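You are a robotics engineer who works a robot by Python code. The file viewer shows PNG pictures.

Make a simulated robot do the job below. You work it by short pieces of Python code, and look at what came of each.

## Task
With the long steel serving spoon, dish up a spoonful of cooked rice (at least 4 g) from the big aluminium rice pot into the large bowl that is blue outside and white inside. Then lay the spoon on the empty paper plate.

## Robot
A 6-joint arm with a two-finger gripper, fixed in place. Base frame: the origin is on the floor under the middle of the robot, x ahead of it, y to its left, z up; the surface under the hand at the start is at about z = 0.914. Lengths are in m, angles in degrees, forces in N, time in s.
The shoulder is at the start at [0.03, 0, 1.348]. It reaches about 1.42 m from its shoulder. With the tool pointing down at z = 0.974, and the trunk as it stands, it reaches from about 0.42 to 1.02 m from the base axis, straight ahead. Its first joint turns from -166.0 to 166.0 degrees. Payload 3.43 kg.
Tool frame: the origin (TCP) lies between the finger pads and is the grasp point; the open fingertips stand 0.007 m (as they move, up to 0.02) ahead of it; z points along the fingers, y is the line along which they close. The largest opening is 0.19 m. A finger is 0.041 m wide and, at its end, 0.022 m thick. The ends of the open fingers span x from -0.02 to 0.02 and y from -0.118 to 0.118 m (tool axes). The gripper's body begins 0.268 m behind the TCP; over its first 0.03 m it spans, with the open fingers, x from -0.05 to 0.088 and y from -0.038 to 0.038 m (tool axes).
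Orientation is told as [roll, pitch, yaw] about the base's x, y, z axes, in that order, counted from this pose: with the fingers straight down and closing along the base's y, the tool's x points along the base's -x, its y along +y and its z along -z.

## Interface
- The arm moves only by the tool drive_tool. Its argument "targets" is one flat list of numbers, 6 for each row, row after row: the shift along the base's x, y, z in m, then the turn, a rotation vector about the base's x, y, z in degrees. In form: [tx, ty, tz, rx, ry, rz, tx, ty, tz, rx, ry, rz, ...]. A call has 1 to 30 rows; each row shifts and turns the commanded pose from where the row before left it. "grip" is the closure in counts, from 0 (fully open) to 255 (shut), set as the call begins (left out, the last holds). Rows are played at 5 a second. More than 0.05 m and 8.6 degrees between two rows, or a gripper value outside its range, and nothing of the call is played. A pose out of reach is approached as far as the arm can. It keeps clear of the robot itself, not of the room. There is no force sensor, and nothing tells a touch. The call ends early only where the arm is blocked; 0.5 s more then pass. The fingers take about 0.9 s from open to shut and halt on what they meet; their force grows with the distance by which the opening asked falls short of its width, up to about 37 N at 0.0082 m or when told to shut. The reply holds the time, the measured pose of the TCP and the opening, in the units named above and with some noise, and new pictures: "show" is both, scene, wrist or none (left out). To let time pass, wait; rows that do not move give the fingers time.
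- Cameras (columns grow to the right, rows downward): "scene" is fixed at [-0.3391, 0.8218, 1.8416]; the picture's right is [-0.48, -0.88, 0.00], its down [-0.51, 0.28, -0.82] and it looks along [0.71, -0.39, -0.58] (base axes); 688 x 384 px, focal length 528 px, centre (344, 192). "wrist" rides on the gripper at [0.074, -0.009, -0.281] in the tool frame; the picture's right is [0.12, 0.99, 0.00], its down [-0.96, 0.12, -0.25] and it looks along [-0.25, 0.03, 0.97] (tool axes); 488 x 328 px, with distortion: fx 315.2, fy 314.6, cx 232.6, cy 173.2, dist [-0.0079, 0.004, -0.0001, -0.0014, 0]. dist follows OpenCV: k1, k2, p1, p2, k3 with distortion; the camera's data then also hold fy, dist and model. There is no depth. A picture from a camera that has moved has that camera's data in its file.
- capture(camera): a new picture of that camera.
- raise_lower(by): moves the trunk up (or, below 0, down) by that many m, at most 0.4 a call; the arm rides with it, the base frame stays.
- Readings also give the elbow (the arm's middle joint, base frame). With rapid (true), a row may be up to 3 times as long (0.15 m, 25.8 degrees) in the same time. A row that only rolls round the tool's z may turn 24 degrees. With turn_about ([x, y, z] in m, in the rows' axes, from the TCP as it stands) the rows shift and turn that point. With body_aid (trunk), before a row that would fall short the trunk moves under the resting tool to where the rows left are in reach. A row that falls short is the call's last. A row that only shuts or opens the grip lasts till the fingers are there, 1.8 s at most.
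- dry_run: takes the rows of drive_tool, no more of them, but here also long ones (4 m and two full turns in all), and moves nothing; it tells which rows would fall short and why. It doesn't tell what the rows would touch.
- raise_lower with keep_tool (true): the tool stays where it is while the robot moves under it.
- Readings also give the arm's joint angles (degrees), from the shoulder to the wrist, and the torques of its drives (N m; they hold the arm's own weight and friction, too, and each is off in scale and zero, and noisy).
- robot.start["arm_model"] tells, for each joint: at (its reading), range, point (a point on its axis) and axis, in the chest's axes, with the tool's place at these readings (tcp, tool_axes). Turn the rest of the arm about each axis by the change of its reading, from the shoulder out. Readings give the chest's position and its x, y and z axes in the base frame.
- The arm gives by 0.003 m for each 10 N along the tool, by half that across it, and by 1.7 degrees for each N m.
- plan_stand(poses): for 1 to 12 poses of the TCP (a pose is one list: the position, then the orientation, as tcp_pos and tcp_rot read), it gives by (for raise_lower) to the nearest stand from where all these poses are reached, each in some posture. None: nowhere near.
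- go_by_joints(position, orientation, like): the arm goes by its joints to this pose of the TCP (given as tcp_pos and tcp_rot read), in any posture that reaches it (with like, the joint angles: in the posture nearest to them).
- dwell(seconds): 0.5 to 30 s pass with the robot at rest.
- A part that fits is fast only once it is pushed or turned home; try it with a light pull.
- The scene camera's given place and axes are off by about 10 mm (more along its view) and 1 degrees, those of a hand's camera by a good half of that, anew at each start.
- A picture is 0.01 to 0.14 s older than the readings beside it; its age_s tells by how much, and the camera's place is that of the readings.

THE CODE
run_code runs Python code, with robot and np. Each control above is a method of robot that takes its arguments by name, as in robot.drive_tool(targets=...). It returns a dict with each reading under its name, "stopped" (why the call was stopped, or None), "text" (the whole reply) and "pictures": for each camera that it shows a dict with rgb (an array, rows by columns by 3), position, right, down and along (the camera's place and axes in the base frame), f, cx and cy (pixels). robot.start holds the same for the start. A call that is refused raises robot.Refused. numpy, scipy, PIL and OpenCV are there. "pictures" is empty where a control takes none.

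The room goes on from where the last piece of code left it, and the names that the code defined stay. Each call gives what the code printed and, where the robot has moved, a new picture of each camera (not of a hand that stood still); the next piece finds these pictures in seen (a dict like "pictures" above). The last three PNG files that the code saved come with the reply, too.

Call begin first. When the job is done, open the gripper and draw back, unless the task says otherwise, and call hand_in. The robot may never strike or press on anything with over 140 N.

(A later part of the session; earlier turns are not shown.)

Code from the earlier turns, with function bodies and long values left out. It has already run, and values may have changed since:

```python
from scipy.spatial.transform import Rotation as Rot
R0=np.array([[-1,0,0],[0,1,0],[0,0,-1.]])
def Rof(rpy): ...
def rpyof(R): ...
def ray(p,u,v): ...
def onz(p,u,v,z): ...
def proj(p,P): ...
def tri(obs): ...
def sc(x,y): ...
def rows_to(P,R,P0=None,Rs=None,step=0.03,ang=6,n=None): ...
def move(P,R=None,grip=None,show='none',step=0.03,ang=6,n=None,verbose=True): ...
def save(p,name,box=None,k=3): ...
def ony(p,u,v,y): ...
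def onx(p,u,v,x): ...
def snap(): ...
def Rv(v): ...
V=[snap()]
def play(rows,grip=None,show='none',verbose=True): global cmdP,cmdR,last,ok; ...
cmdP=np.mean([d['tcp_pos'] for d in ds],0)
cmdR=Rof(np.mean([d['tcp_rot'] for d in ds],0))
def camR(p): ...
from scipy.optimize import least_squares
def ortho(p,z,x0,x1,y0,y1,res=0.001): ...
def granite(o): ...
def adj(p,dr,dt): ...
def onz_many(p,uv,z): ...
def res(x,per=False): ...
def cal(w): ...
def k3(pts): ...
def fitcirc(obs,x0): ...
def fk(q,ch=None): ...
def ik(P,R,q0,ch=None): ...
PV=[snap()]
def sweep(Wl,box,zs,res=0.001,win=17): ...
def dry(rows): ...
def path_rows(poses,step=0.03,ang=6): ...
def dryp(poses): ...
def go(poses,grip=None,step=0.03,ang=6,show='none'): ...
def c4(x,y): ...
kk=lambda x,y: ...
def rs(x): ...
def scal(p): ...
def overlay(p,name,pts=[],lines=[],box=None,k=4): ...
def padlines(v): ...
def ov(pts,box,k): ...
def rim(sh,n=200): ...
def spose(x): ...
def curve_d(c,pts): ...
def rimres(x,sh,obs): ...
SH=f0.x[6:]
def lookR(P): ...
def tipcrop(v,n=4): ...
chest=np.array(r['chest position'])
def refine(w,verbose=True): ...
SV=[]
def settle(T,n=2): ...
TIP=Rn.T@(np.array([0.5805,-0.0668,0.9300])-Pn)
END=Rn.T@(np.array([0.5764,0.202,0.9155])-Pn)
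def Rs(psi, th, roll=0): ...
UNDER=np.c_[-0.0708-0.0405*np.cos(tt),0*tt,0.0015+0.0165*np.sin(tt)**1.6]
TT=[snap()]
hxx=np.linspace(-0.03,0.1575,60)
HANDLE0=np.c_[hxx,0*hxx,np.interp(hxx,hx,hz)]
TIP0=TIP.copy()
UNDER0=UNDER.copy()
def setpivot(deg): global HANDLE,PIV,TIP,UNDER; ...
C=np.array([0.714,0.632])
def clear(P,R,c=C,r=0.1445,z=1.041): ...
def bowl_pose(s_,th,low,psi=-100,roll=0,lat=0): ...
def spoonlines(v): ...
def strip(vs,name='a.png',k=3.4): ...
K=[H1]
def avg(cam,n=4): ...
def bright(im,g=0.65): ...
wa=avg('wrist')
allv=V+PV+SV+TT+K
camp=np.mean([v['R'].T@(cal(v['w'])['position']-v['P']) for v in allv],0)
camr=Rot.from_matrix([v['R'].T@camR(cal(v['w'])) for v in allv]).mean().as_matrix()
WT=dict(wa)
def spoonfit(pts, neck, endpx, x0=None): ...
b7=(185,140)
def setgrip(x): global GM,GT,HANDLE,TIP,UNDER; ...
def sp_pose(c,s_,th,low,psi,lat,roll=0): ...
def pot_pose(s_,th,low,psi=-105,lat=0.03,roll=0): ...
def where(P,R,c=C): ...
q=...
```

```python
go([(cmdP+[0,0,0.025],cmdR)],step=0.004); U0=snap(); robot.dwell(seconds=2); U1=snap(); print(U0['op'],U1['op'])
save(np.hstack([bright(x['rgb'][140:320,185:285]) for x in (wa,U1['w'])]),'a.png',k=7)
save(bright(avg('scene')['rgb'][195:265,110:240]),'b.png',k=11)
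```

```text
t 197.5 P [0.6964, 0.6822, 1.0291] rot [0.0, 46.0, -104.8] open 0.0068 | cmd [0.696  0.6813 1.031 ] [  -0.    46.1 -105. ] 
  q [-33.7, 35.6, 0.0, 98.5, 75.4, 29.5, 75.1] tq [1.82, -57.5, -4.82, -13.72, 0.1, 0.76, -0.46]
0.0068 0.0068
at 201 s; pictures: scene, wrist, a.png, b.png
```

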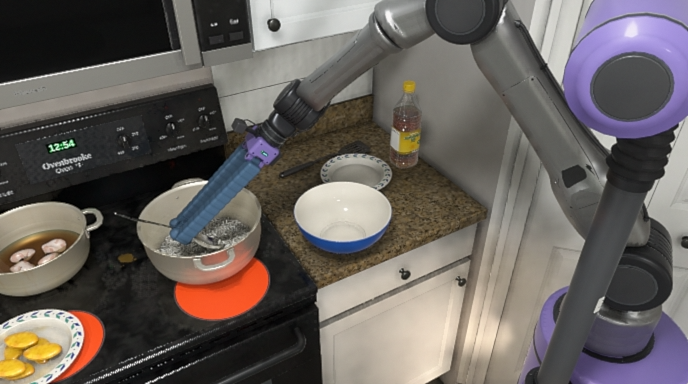

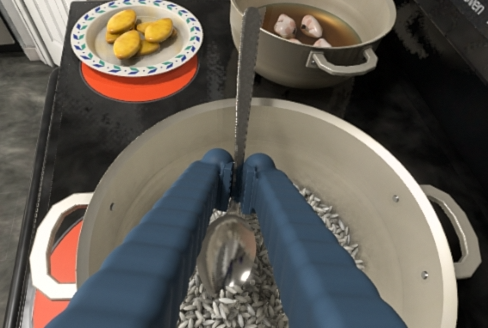

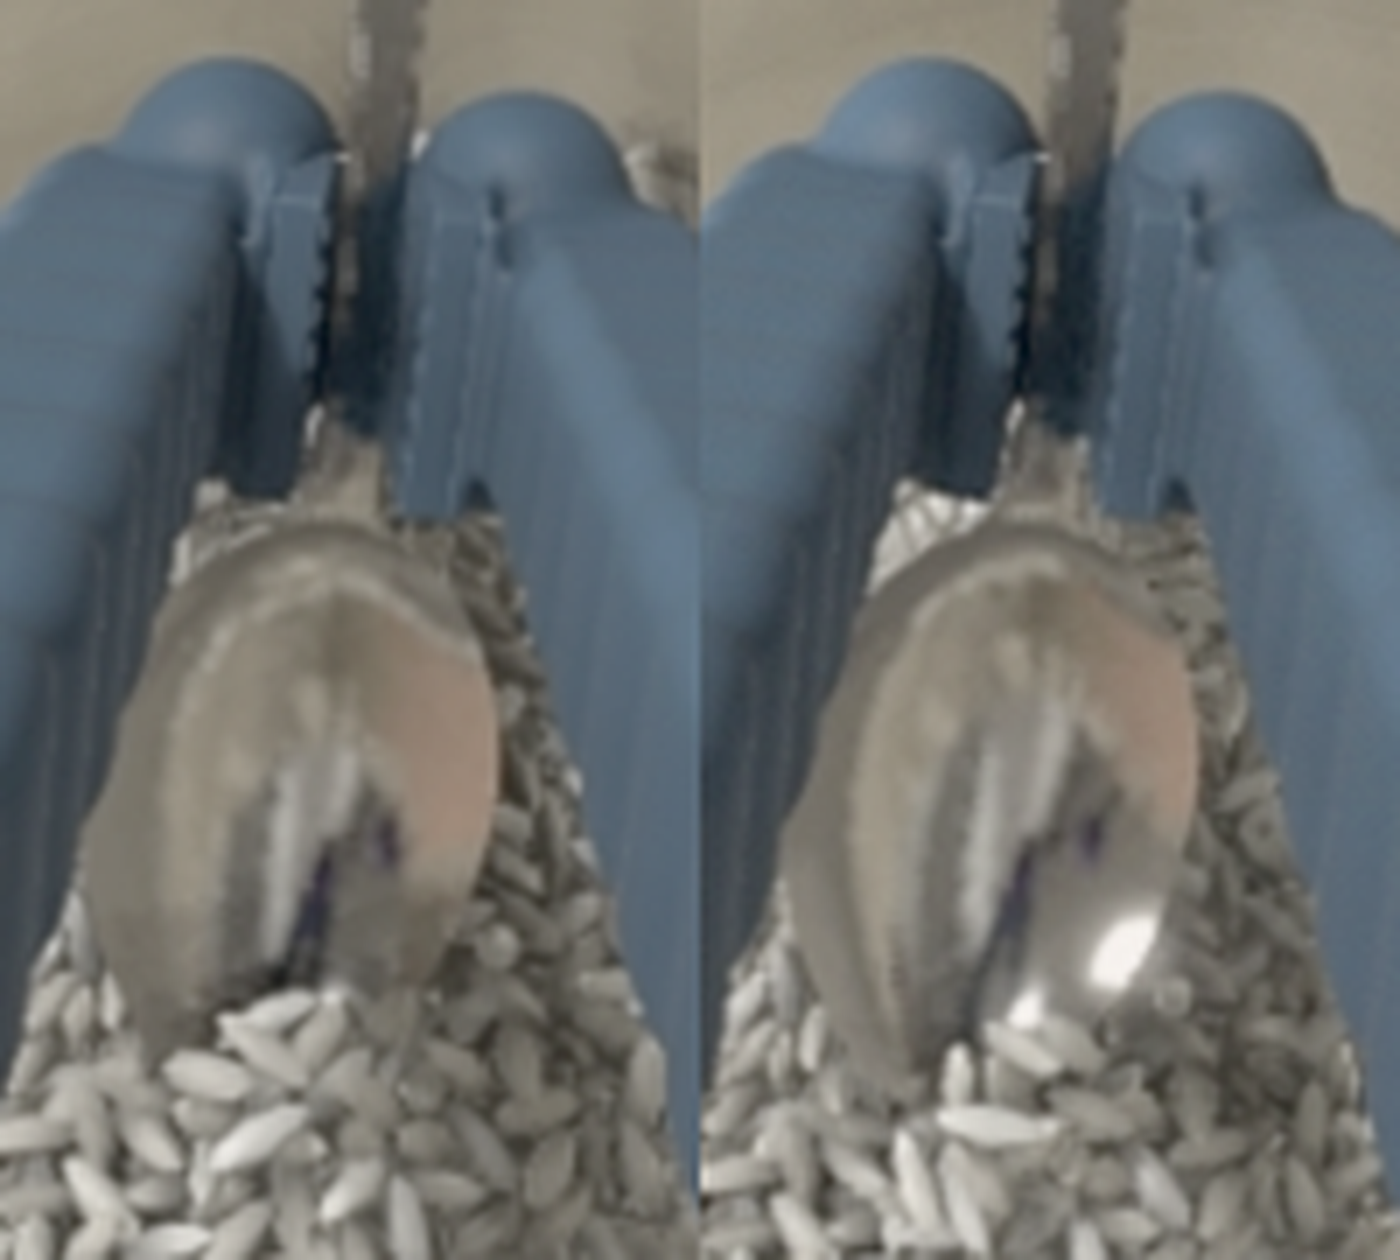

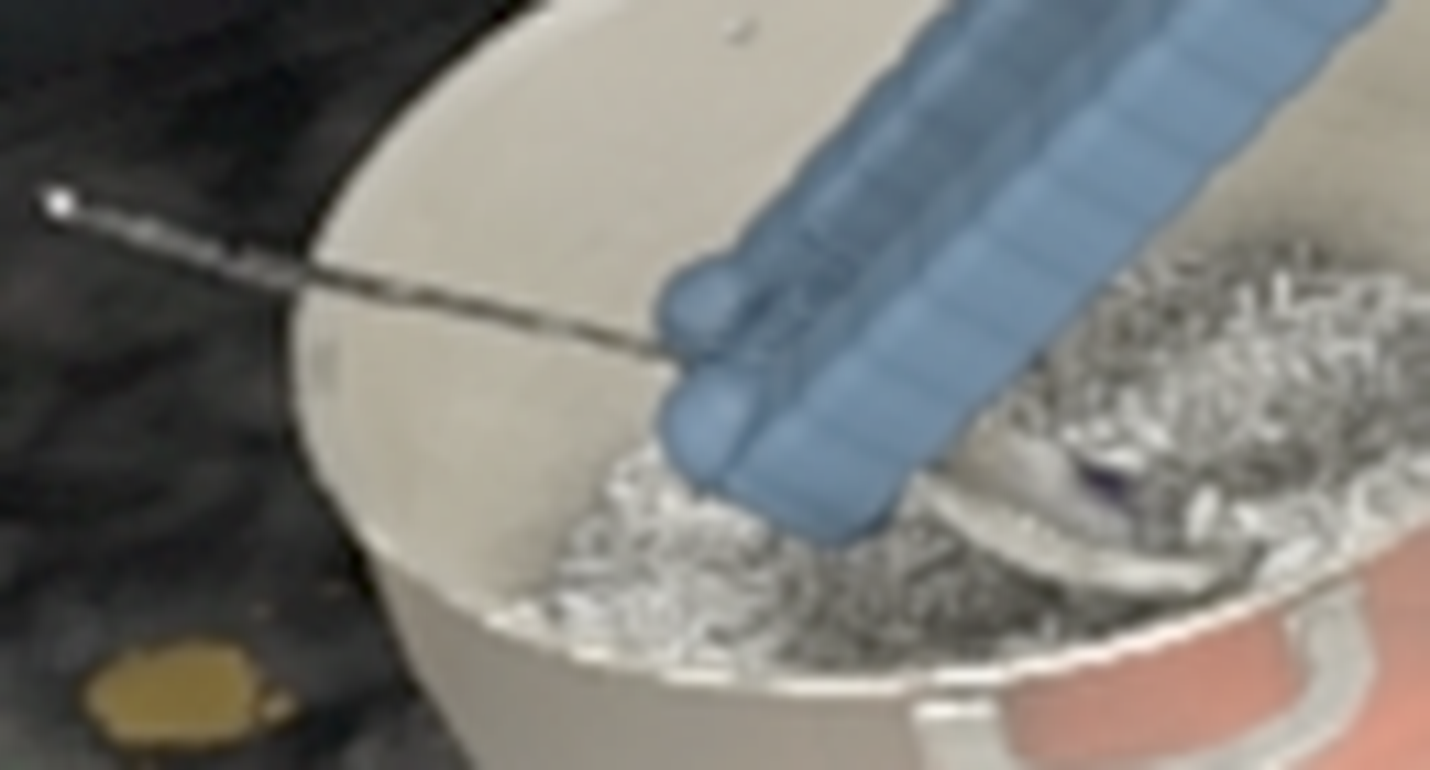

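```python
r=robot.raise_lower(by=-0.11,keep_tool=True); chest=np.array(r['chest position']); print(r['tcp_pos'],r['tcp_rot'],r['joint angles'],r['opening'],chest)
for psi,lat in ((-108,0.025),(-105,0.022),(-102,0.03)):
    ps=[pot_pose(0.046,36,0.962,psi,lat,-10),pot_pose(0.05,33,0.955,psi,lat,0),pot_pose(0.055,29.5,0.94,psi,lat,0)]
    q=np.array(r['joint angles'])
    for P,R in ps:
        q,e=ik(P,R,q); print(psi,q.round(0),np.round(clear(P,R),4))
    dryp(ps)
```

```text
[0.6966, 0.6817, 1.0322] [0.0, 46.0, -104.9] [-33.7, 29.6, 0.0, 92.8, 58.2, 34.1, 95.3] 0.0068 [ 0.0008 -0.0001  1.0386]
-108 [-39.  27.   0.  99.  56.  18. 100.] [0.0375 0.0443 0.1169]
-108 [-45.  26.   0. 102.   5.   6. 152.] [0.0225 0.0421 0.1207]
-108 [-46.  28.   0. 100.  -6.  10. 162.] [0.0021 0.0338 0.1292]
every row is in reach
-105 [-37.  27.   0.  98.  58.  21.  95.] [0.0377 0.0461 0.1192]
-105 [-44.  26.   0. 102.  30.   7. 124.] [0.0227 0.0442 0.1229]
-105 [-44.  28.   0. 100.  11.  10. 142.] [0.0017 0.0359 0.1301]
every row is in reach
-102 [-37.  27.   0.  98.  60.  24.  91.] [0.0369 0.0412 0.113 ]
-102 [-43.  26.   0. 102.  45.   9. 106.] [0.0221 0.0384 0.1167]
-102 [-44.  27.   0. 100.  24.  11. 127.] [0.0026 0.0304 0.1253]
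every row is in reach
at 203 s; pictures: scene, wrist
```

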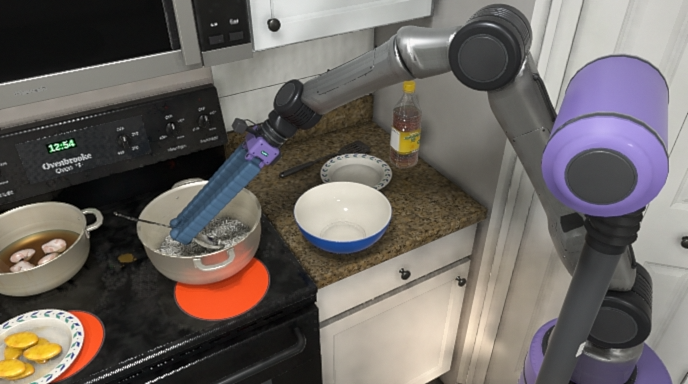

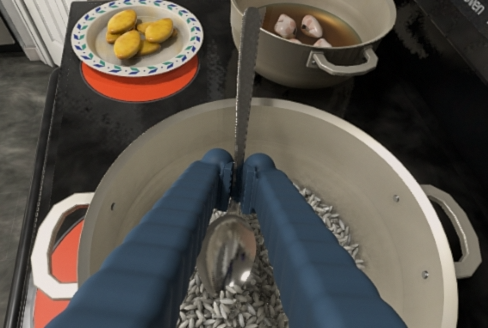

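```python
go([pot_pose(0.046,36,0.962,-105,0.025,-10),pot_pose(0.048,31.5,0.957,-105,0.025,0)],step=0.005,ang=1.0)
U2=snap(); print(U2['op'],where(U2['P'],U2['R']),clear(U2['P'],U2['R']))
U2['s']=avg('scene')
overlay(scal(U2['s']),'b.png',lines=spoonlines(U2),box=(110,180,250,280),k=10)
def circle(c,r,z): t=np.linspace(0,2*np.pi,100); return np.c_[c[0]+r*np.cos(t),c[1]+r*np.sin(t),z+0*t]
overlay(cal(U2['w']),'a.png',lines=[circle(C,.1475,1.041)]+spoonlines(U2),k=3)
```

```text
t 207.7 P [0.7023, 0.6832, 1.0148] rot [21.5, 40.0, -100.5] open 0.0068 | cmd [0.7026 0.6824 1.0153] [  21.4   40.1 -100.6] 
  q [-44.3, 26.5, 0.0, 99.9, 16.4, 9.4, 137.6] tq [2.12, -51.36, -5.04, -14.3, -0.33, -1.36, -0.71]
0.0068 {'s': 0.0473, 'lat': 0.0255, 'tipz': 0.9582, 'low': 0.9567, 'psi_th_roll': array([-104.9,   31.4,    0.1])} (np.float64(0.017485335402116678), np.float64(0.044364821626104986), np.float64(0.11803816438844755))
at 208 s; pictures: scene, wrist, b.png, a.png
```

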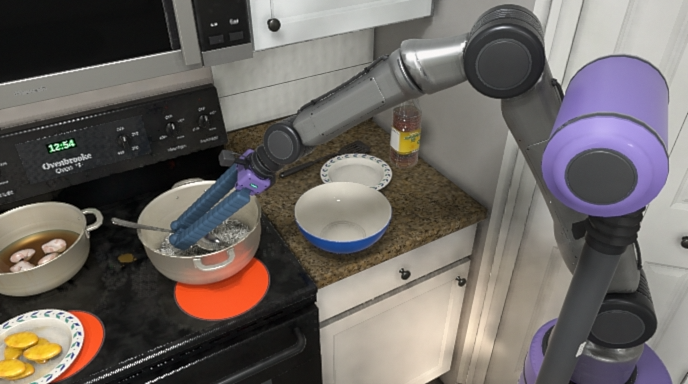

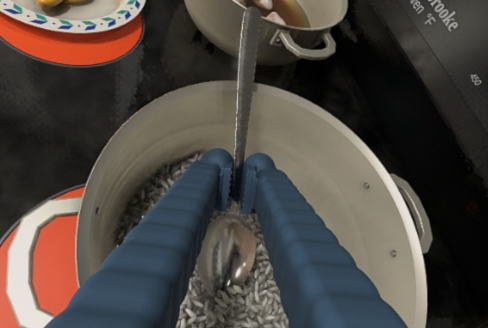

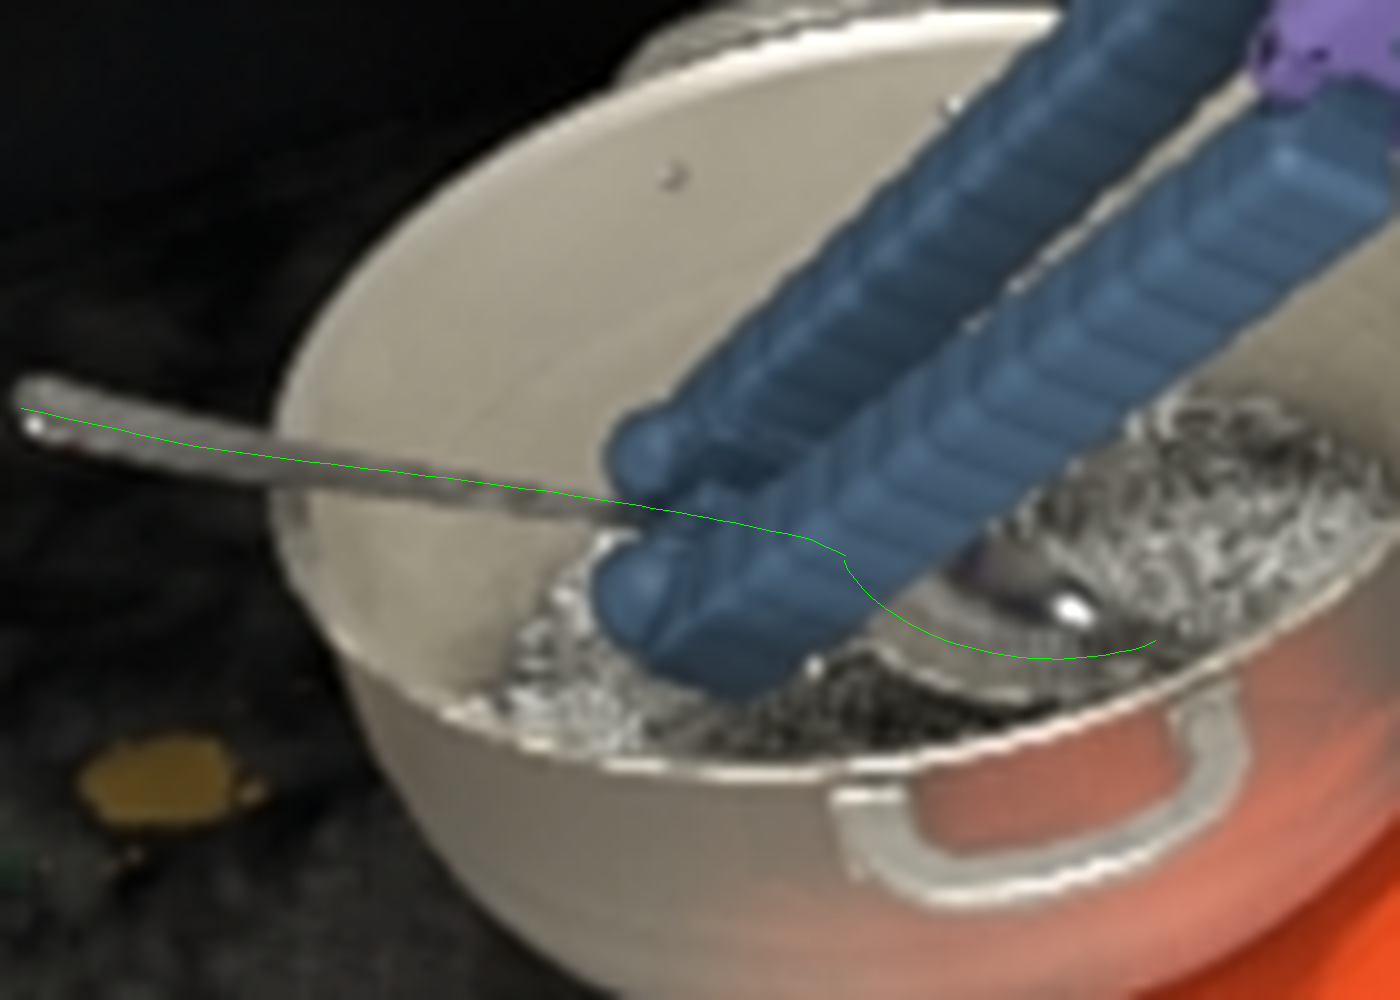

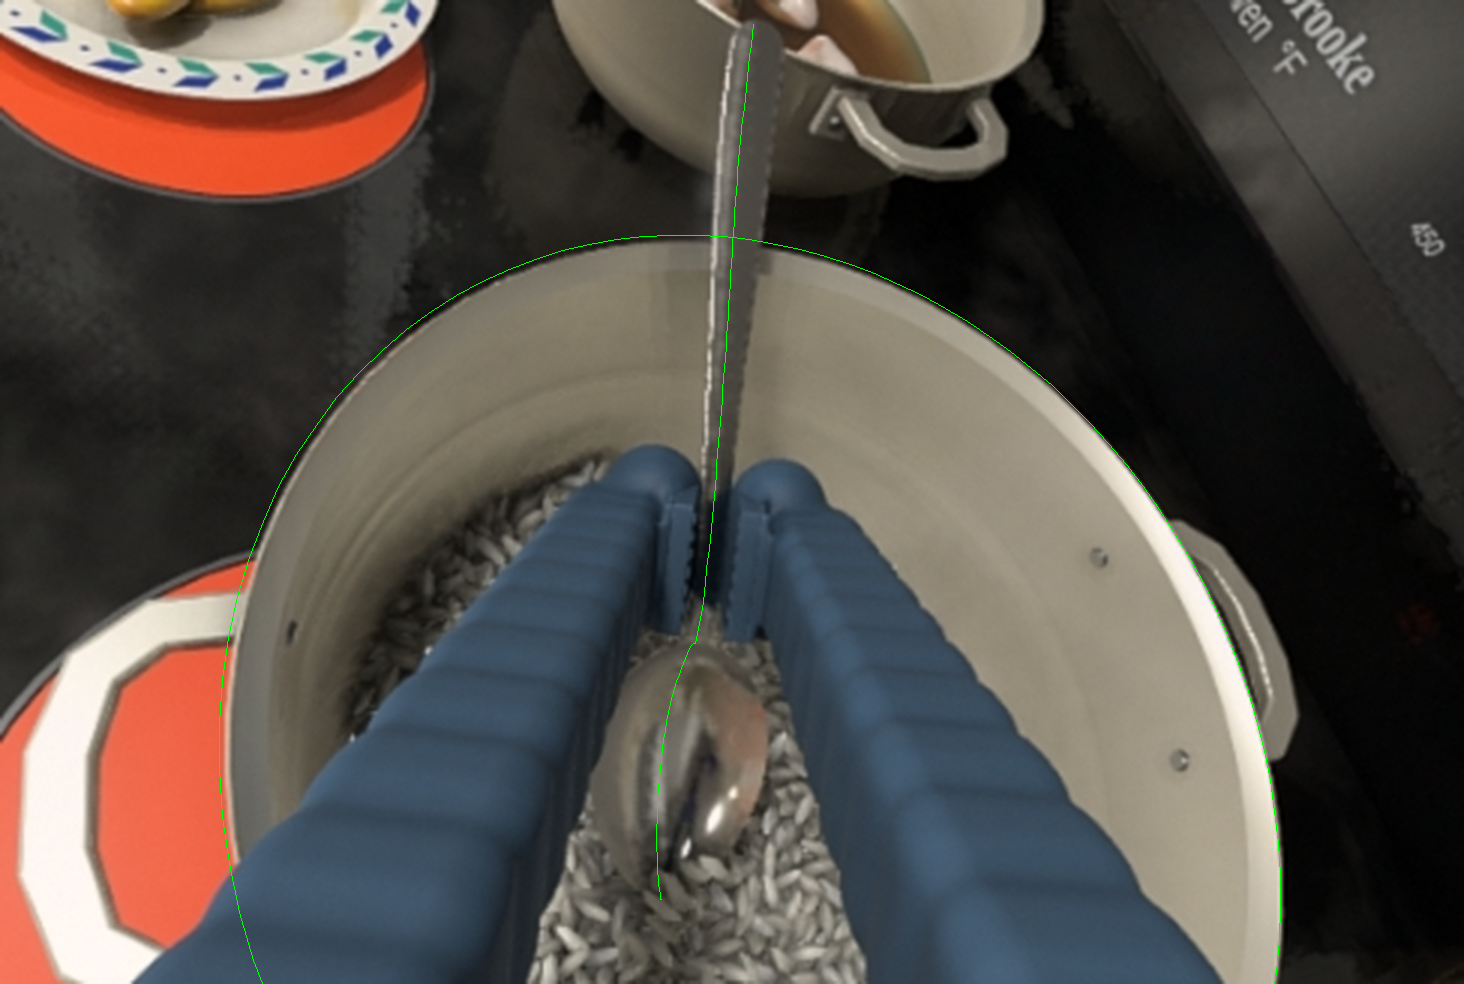

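```python
go([pot_pose(0.05,30.5,0.945,-105,0.025,0),pot_pose(0.052,29.3,0.942,-105,0.025,0)],step=0.003,ang=0.5)
U3=snap(); print(U3['op'],where(U3['P'],U3['R']),clear(U3['P'],U3['R']))
go([pot_pose(0.052,28.4,0.942,-105,0.025,0)],step=0.003,ang=0.3)
U4=snap(); print(U4['op'],where(U4['P'],U4['R']),clear(U4['P'],U4['R']))
strip([U2,U3,U4])
```

```text
t 210.5 P [0.7013, 0.681, 0.9977] rot [21.6, 38.3, -100.6] open 0.0063 | cmd [0.7021 0.6806 0.9972] [  21.2   37.9 -100.7] 
  q [-44.8, 27.4, 0.0, 99.8, 7.8, 9.7, 145.8] tq [0.31, -45.41, -3.6, -13.33, -0.27, -0.14, -0.86]
0.0063 {'s': 0.0513, 'lat': 0.0261, 'tipz': 0.9432, 'low': 0.9414, 'psi_th_roll': array([-105.1,   29.8,    0.4])} (np.float64(0.0017363512590096272), np.float64(0.03415594115451515), np.float64(0.12591517158426052))
t 213.3 P [0.702, 0.6804, 0.9951] rot [21.7, 37.0, -100.3] open 0.0 | cmd [0.7023 0.6814 0.9959] [  21.1   37.  -100.8] 
  q [-45.0, 27.7, 0.0, 98.6, 3.9, 11.7, 149.1] tq [-0.33, -50.38, -3.22, -13.69, -0.29, -1.44, -0.34]
0.0 {'s': 0.0528, 'lat': 0.0247, 'tipz': 0.9436, 'low': 0.9414, 'psi_th_roll': array([-104.7,   28.3,    0.4])} (np.float64(0.0055189277759352205), np.float64(0.035751504186403216), np.float64(0.12784622975013077))
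at 215 s; pictures: scene, wrist, a.png
```

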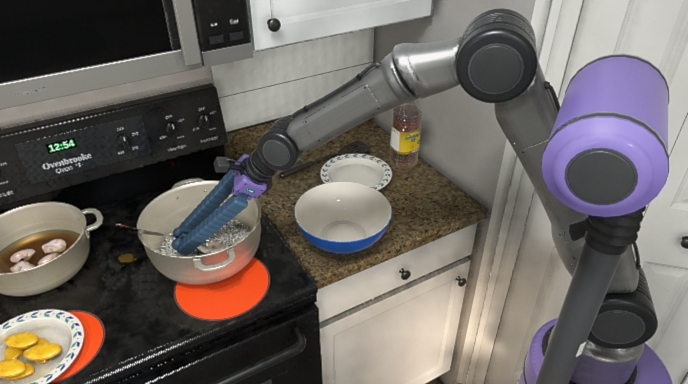

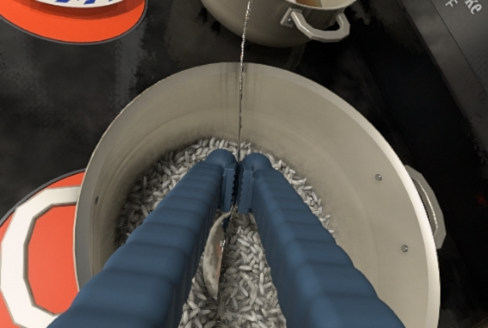

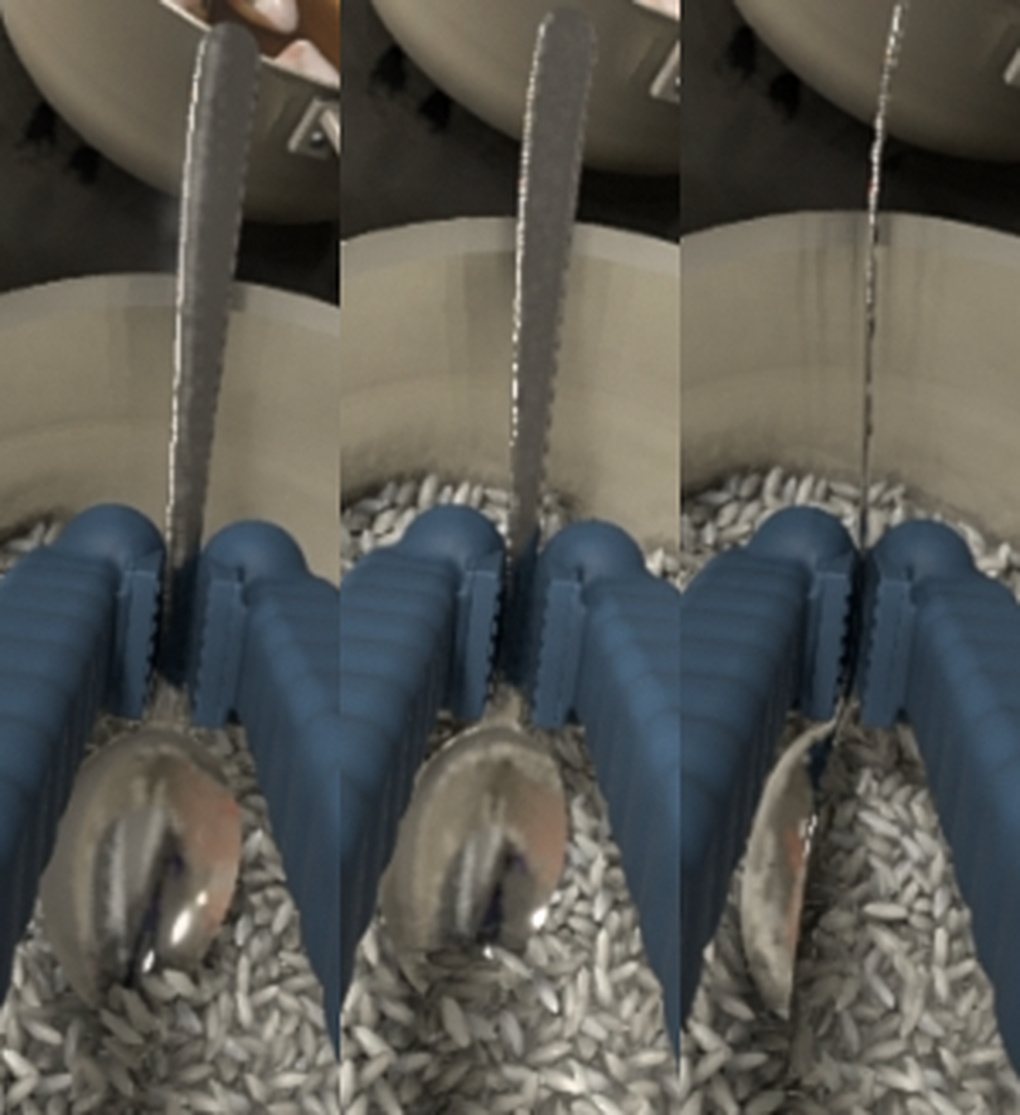

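```python
wa=avg('wrist'); sa=avg('scene',6)
save(bright(wa['rgb'][0:328,170:300]),'a.png',k=4)
save(bright(sa['rgb'][160:330,90:290]),'b.png',k=7)
save(bright(wa['rgb'][135:245,200:275]),'c.png',k=11)
```

```text
at 220 s; pictures: a.png, b.png, c.png
```

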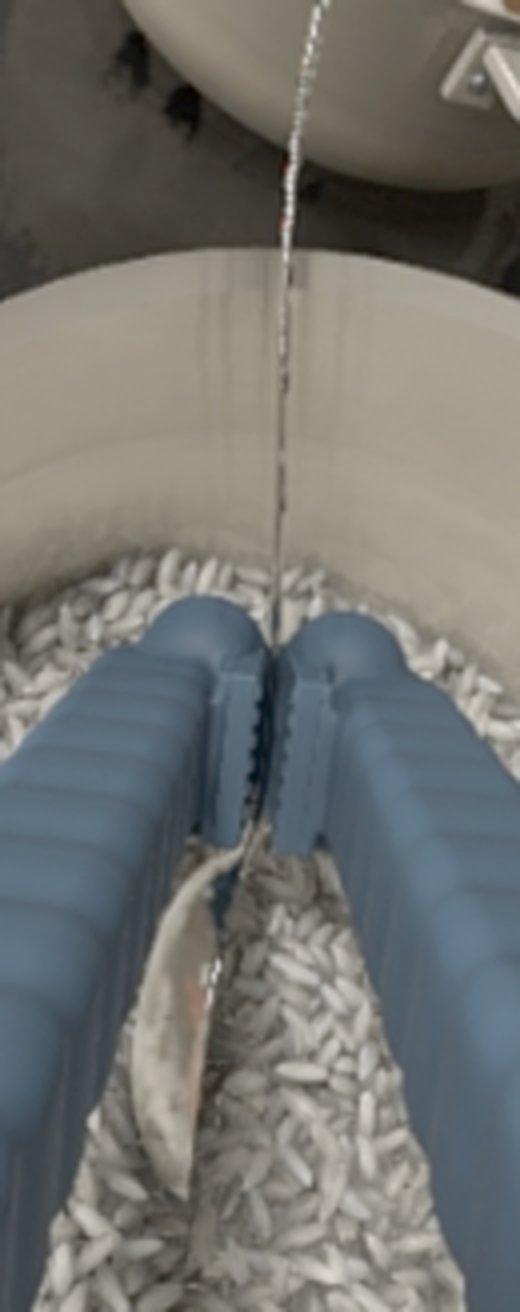

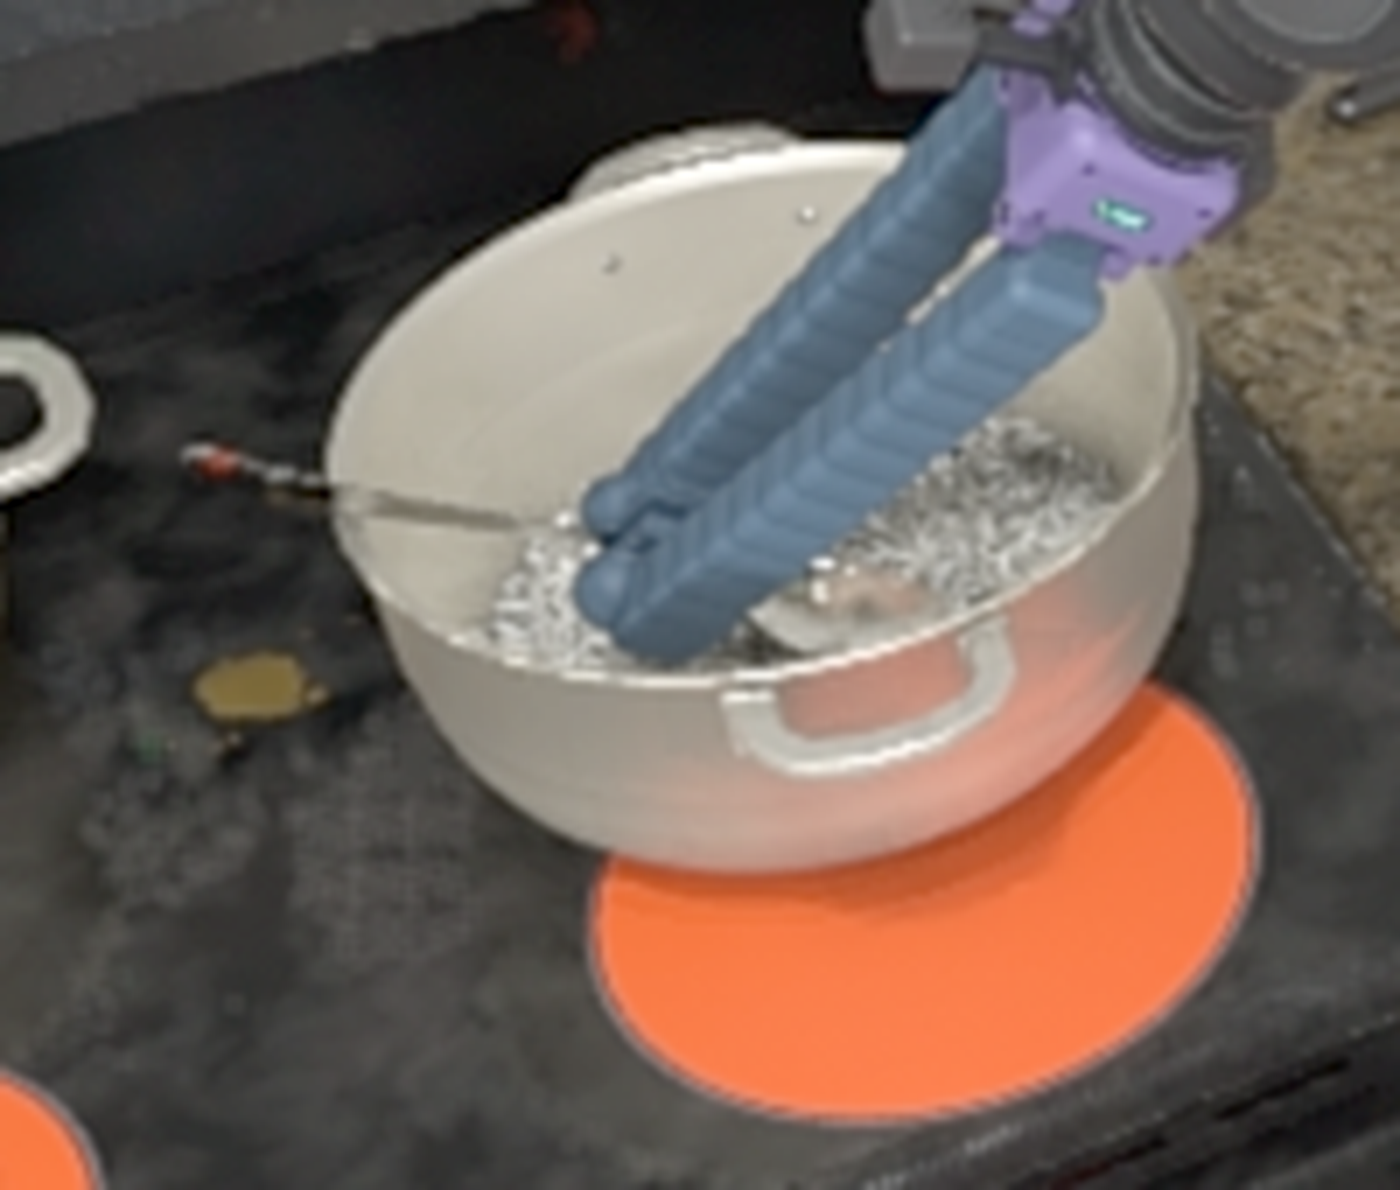

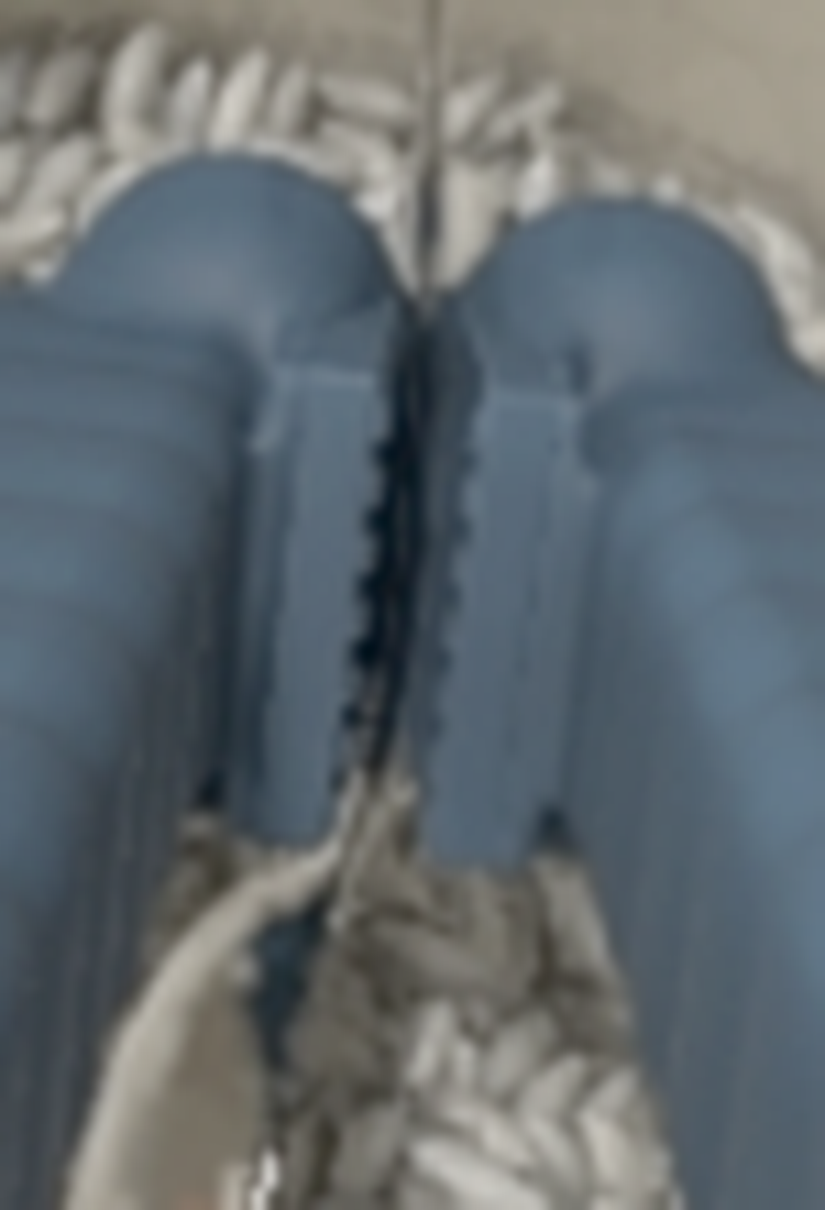

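```python
go([(cmdP+[0,0,0.03],cmdR)],step=0.004,); U5=snap(); robot.dwell(seconds=2); U6=snap(); print(U5['op'],U6['op'])
strip([U4,U5,U6]); U6['s']=avg('scene',6)
save(bright(U6['s']['rgb'][185:275,105:245]),'b.png',k=10)
```

```text
t 225.9 P [0.7029, 0.6818, 1.0248] rot [21.6, 36.9, -100.4] open 0.0 | cmd [0.7023 0.6814 1.0259] [  21.1   37.  -100.8] 
  q [-45.0, 26.4, 0.0, 96.5, 3.2, 15.0, 150.0] tq [1.39, -51.95, -3.49, -15.02, -0.35, -1.5, -0.68]
0.0 0.0
at 229 s; pictures: scene, wrist, a.png, b.png
```

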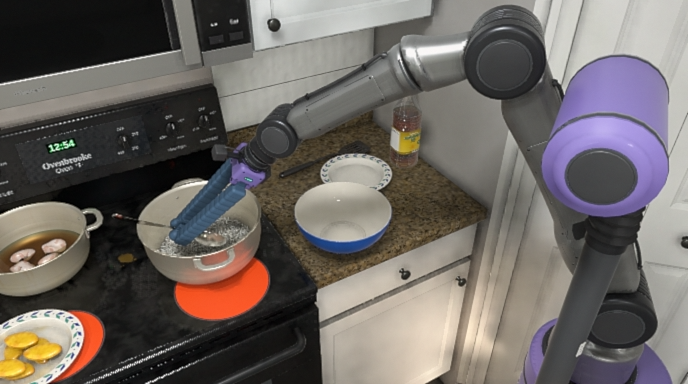

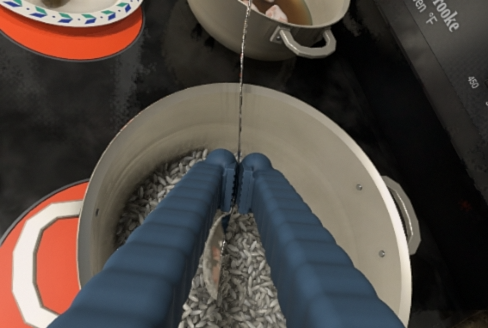

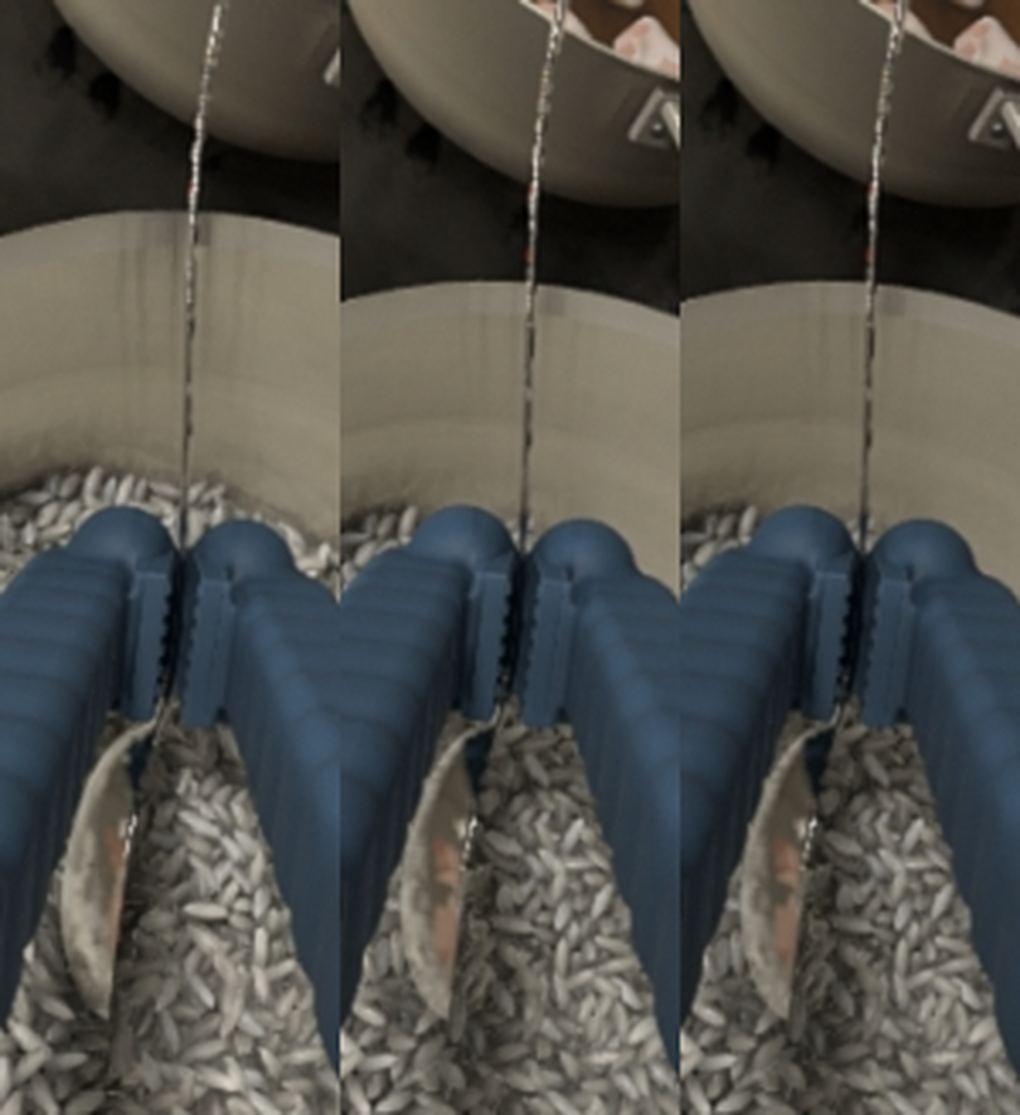

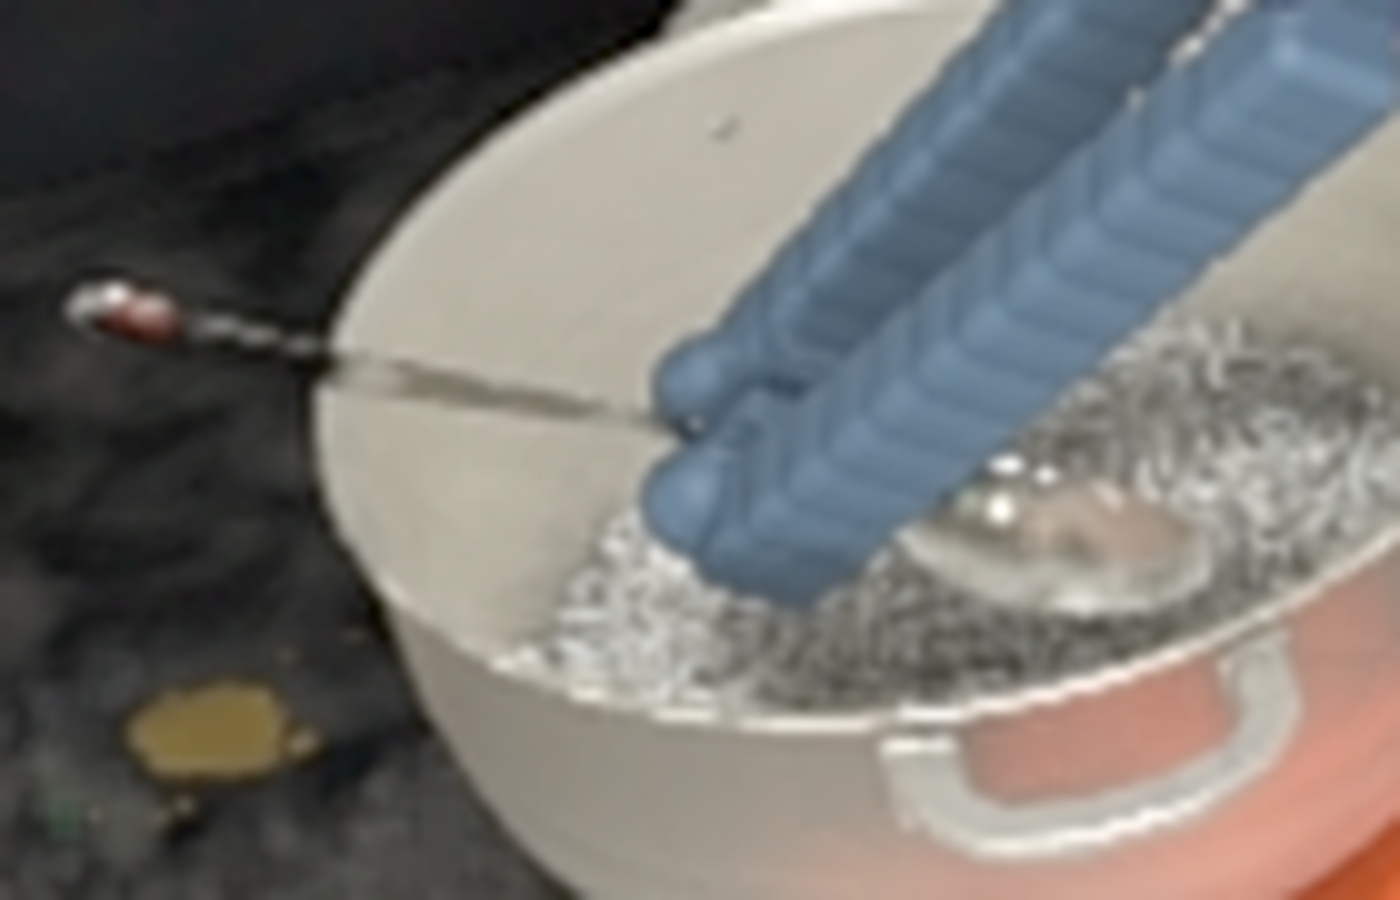

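```python
U6['w']=avg('wrist')
v=U6; P,R=v['P'],v['R']
def totool(p,P,R):
    q=dict(p); q['position']=R.T@(p['position']-P); q['right'],q['down'],q['along']=(R.T@camR(p)).T; return q
ST=totool(scal(v['s']),P,R)
bb=(105,185)
c0=np.array([-0.0708,0.0002,0.0015]); Q0=c0+rim(SH)@Rv([0,0,180]).T
HC0=HANDLE0-[0,0,0.001]
def geo(x):
    M=Rv([0,x[4],0])@Rv([0,0,x[5]])@Rv([x[3],0,0]); return M,np.array(x[:3])/1000
def r_(x):
    M,t=geo(x); g=lambda Q:np.atleast_2d(Q)@M.T+t
    e=list(proj(WT,g(TIP0))[0]-[216.9,299.6])
    e+=curve_d(proj(WT,g(HC0)),np.array([[247.7,2],[242.5,45],[239.8,90],[238.2,155]]))
    e+=curve_d(proj(WT,g(Q0)),np.array(ov([(216,975),(205,1080),(214,920)],(170,0),4)))
    off=x[6:8]
    e+=list(proj(ST,g(END))[0]+off-ov([(68,303)],bb,10)[0])
    e+=list((proj(ST,g(TIP0))[0]+off-ov([(1215,548)],bb,10)[0])*0.7)
    e+=curve_d(proj(ST,g(HC0))+off,np.array(ov([(450,387),(600,415)],bb,10)))
    e+=curve_d(proj(ST,g(Q0))+off,np.array(ov([(1090,612),(950,580),(1130,490)],bb,10)))
    return np.r_[e,(off-[-0.5,1.3])*1.5,x[:3]/np.array([4,2,4])*.5]
f=least_squares(r_,[0,0,-3,88,-6,0,0,1]); print(f.x,f.fun.round(1))
def setgrip2(M,t):
    global GM,GT,TIP,UNDER,HANDLE,BOWL,HEDGE,RIM
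    GM,GT=M,t; g=lambda Q:Q@M.T+t
    TIP=g(TIP0);UNDER=g(UNDER0);HANDLE=g(HANDLE0);BOWL=g(BOWL0);HEDGE=g(HEDGE0);RIM=g(Q0)
BOWL0=np.vstack([c0+(rim(SH,41)@Rv([0,0,180]).T)*k+[0,0,0.0165*(1-k**2)**0.9] for k in np.linspace(0,1,9)])
hw=np.interp(hxx,[-0.03,-0.005,0.02,0.10,0.145,0.1575],[.0055,.004,.0045,.0085,.0095,.004])
HEDGE0=np.vstack([HANDLE0+np.c_[0*hw,sg*hw,0*hw] for sg in (-1,1)])
setgrip2(*geo(f.x))
overlay(WT|{'rgb':bright(v['w']['rgb'])},'a.png',lines=[RIM,UNDER,HANDLE],box=(170,0,300,328),k=4)
overlay(ST|{'rgb':bright(v['s']['rgb'])},'b.png',lines=[RIM,UNDER,HEDGE],box=(105,185,245,275),k=10)
```

```text
[ 0.5036 -0.4594 -5.092  85.5795 -6.1814  2.6428 -1.0404  1.241 ] [-2.8 -0.9  1.3  1.  -1.4 -2.   0.7 -0.2 -2.5  1.3  1.7 -0.7  2.1  0.2 -0.5  2.   1.6  0.7 -0.8 -0.1  0.1 -0.1 -0.6]
at 229 s; pictures: a.png, b.png
```

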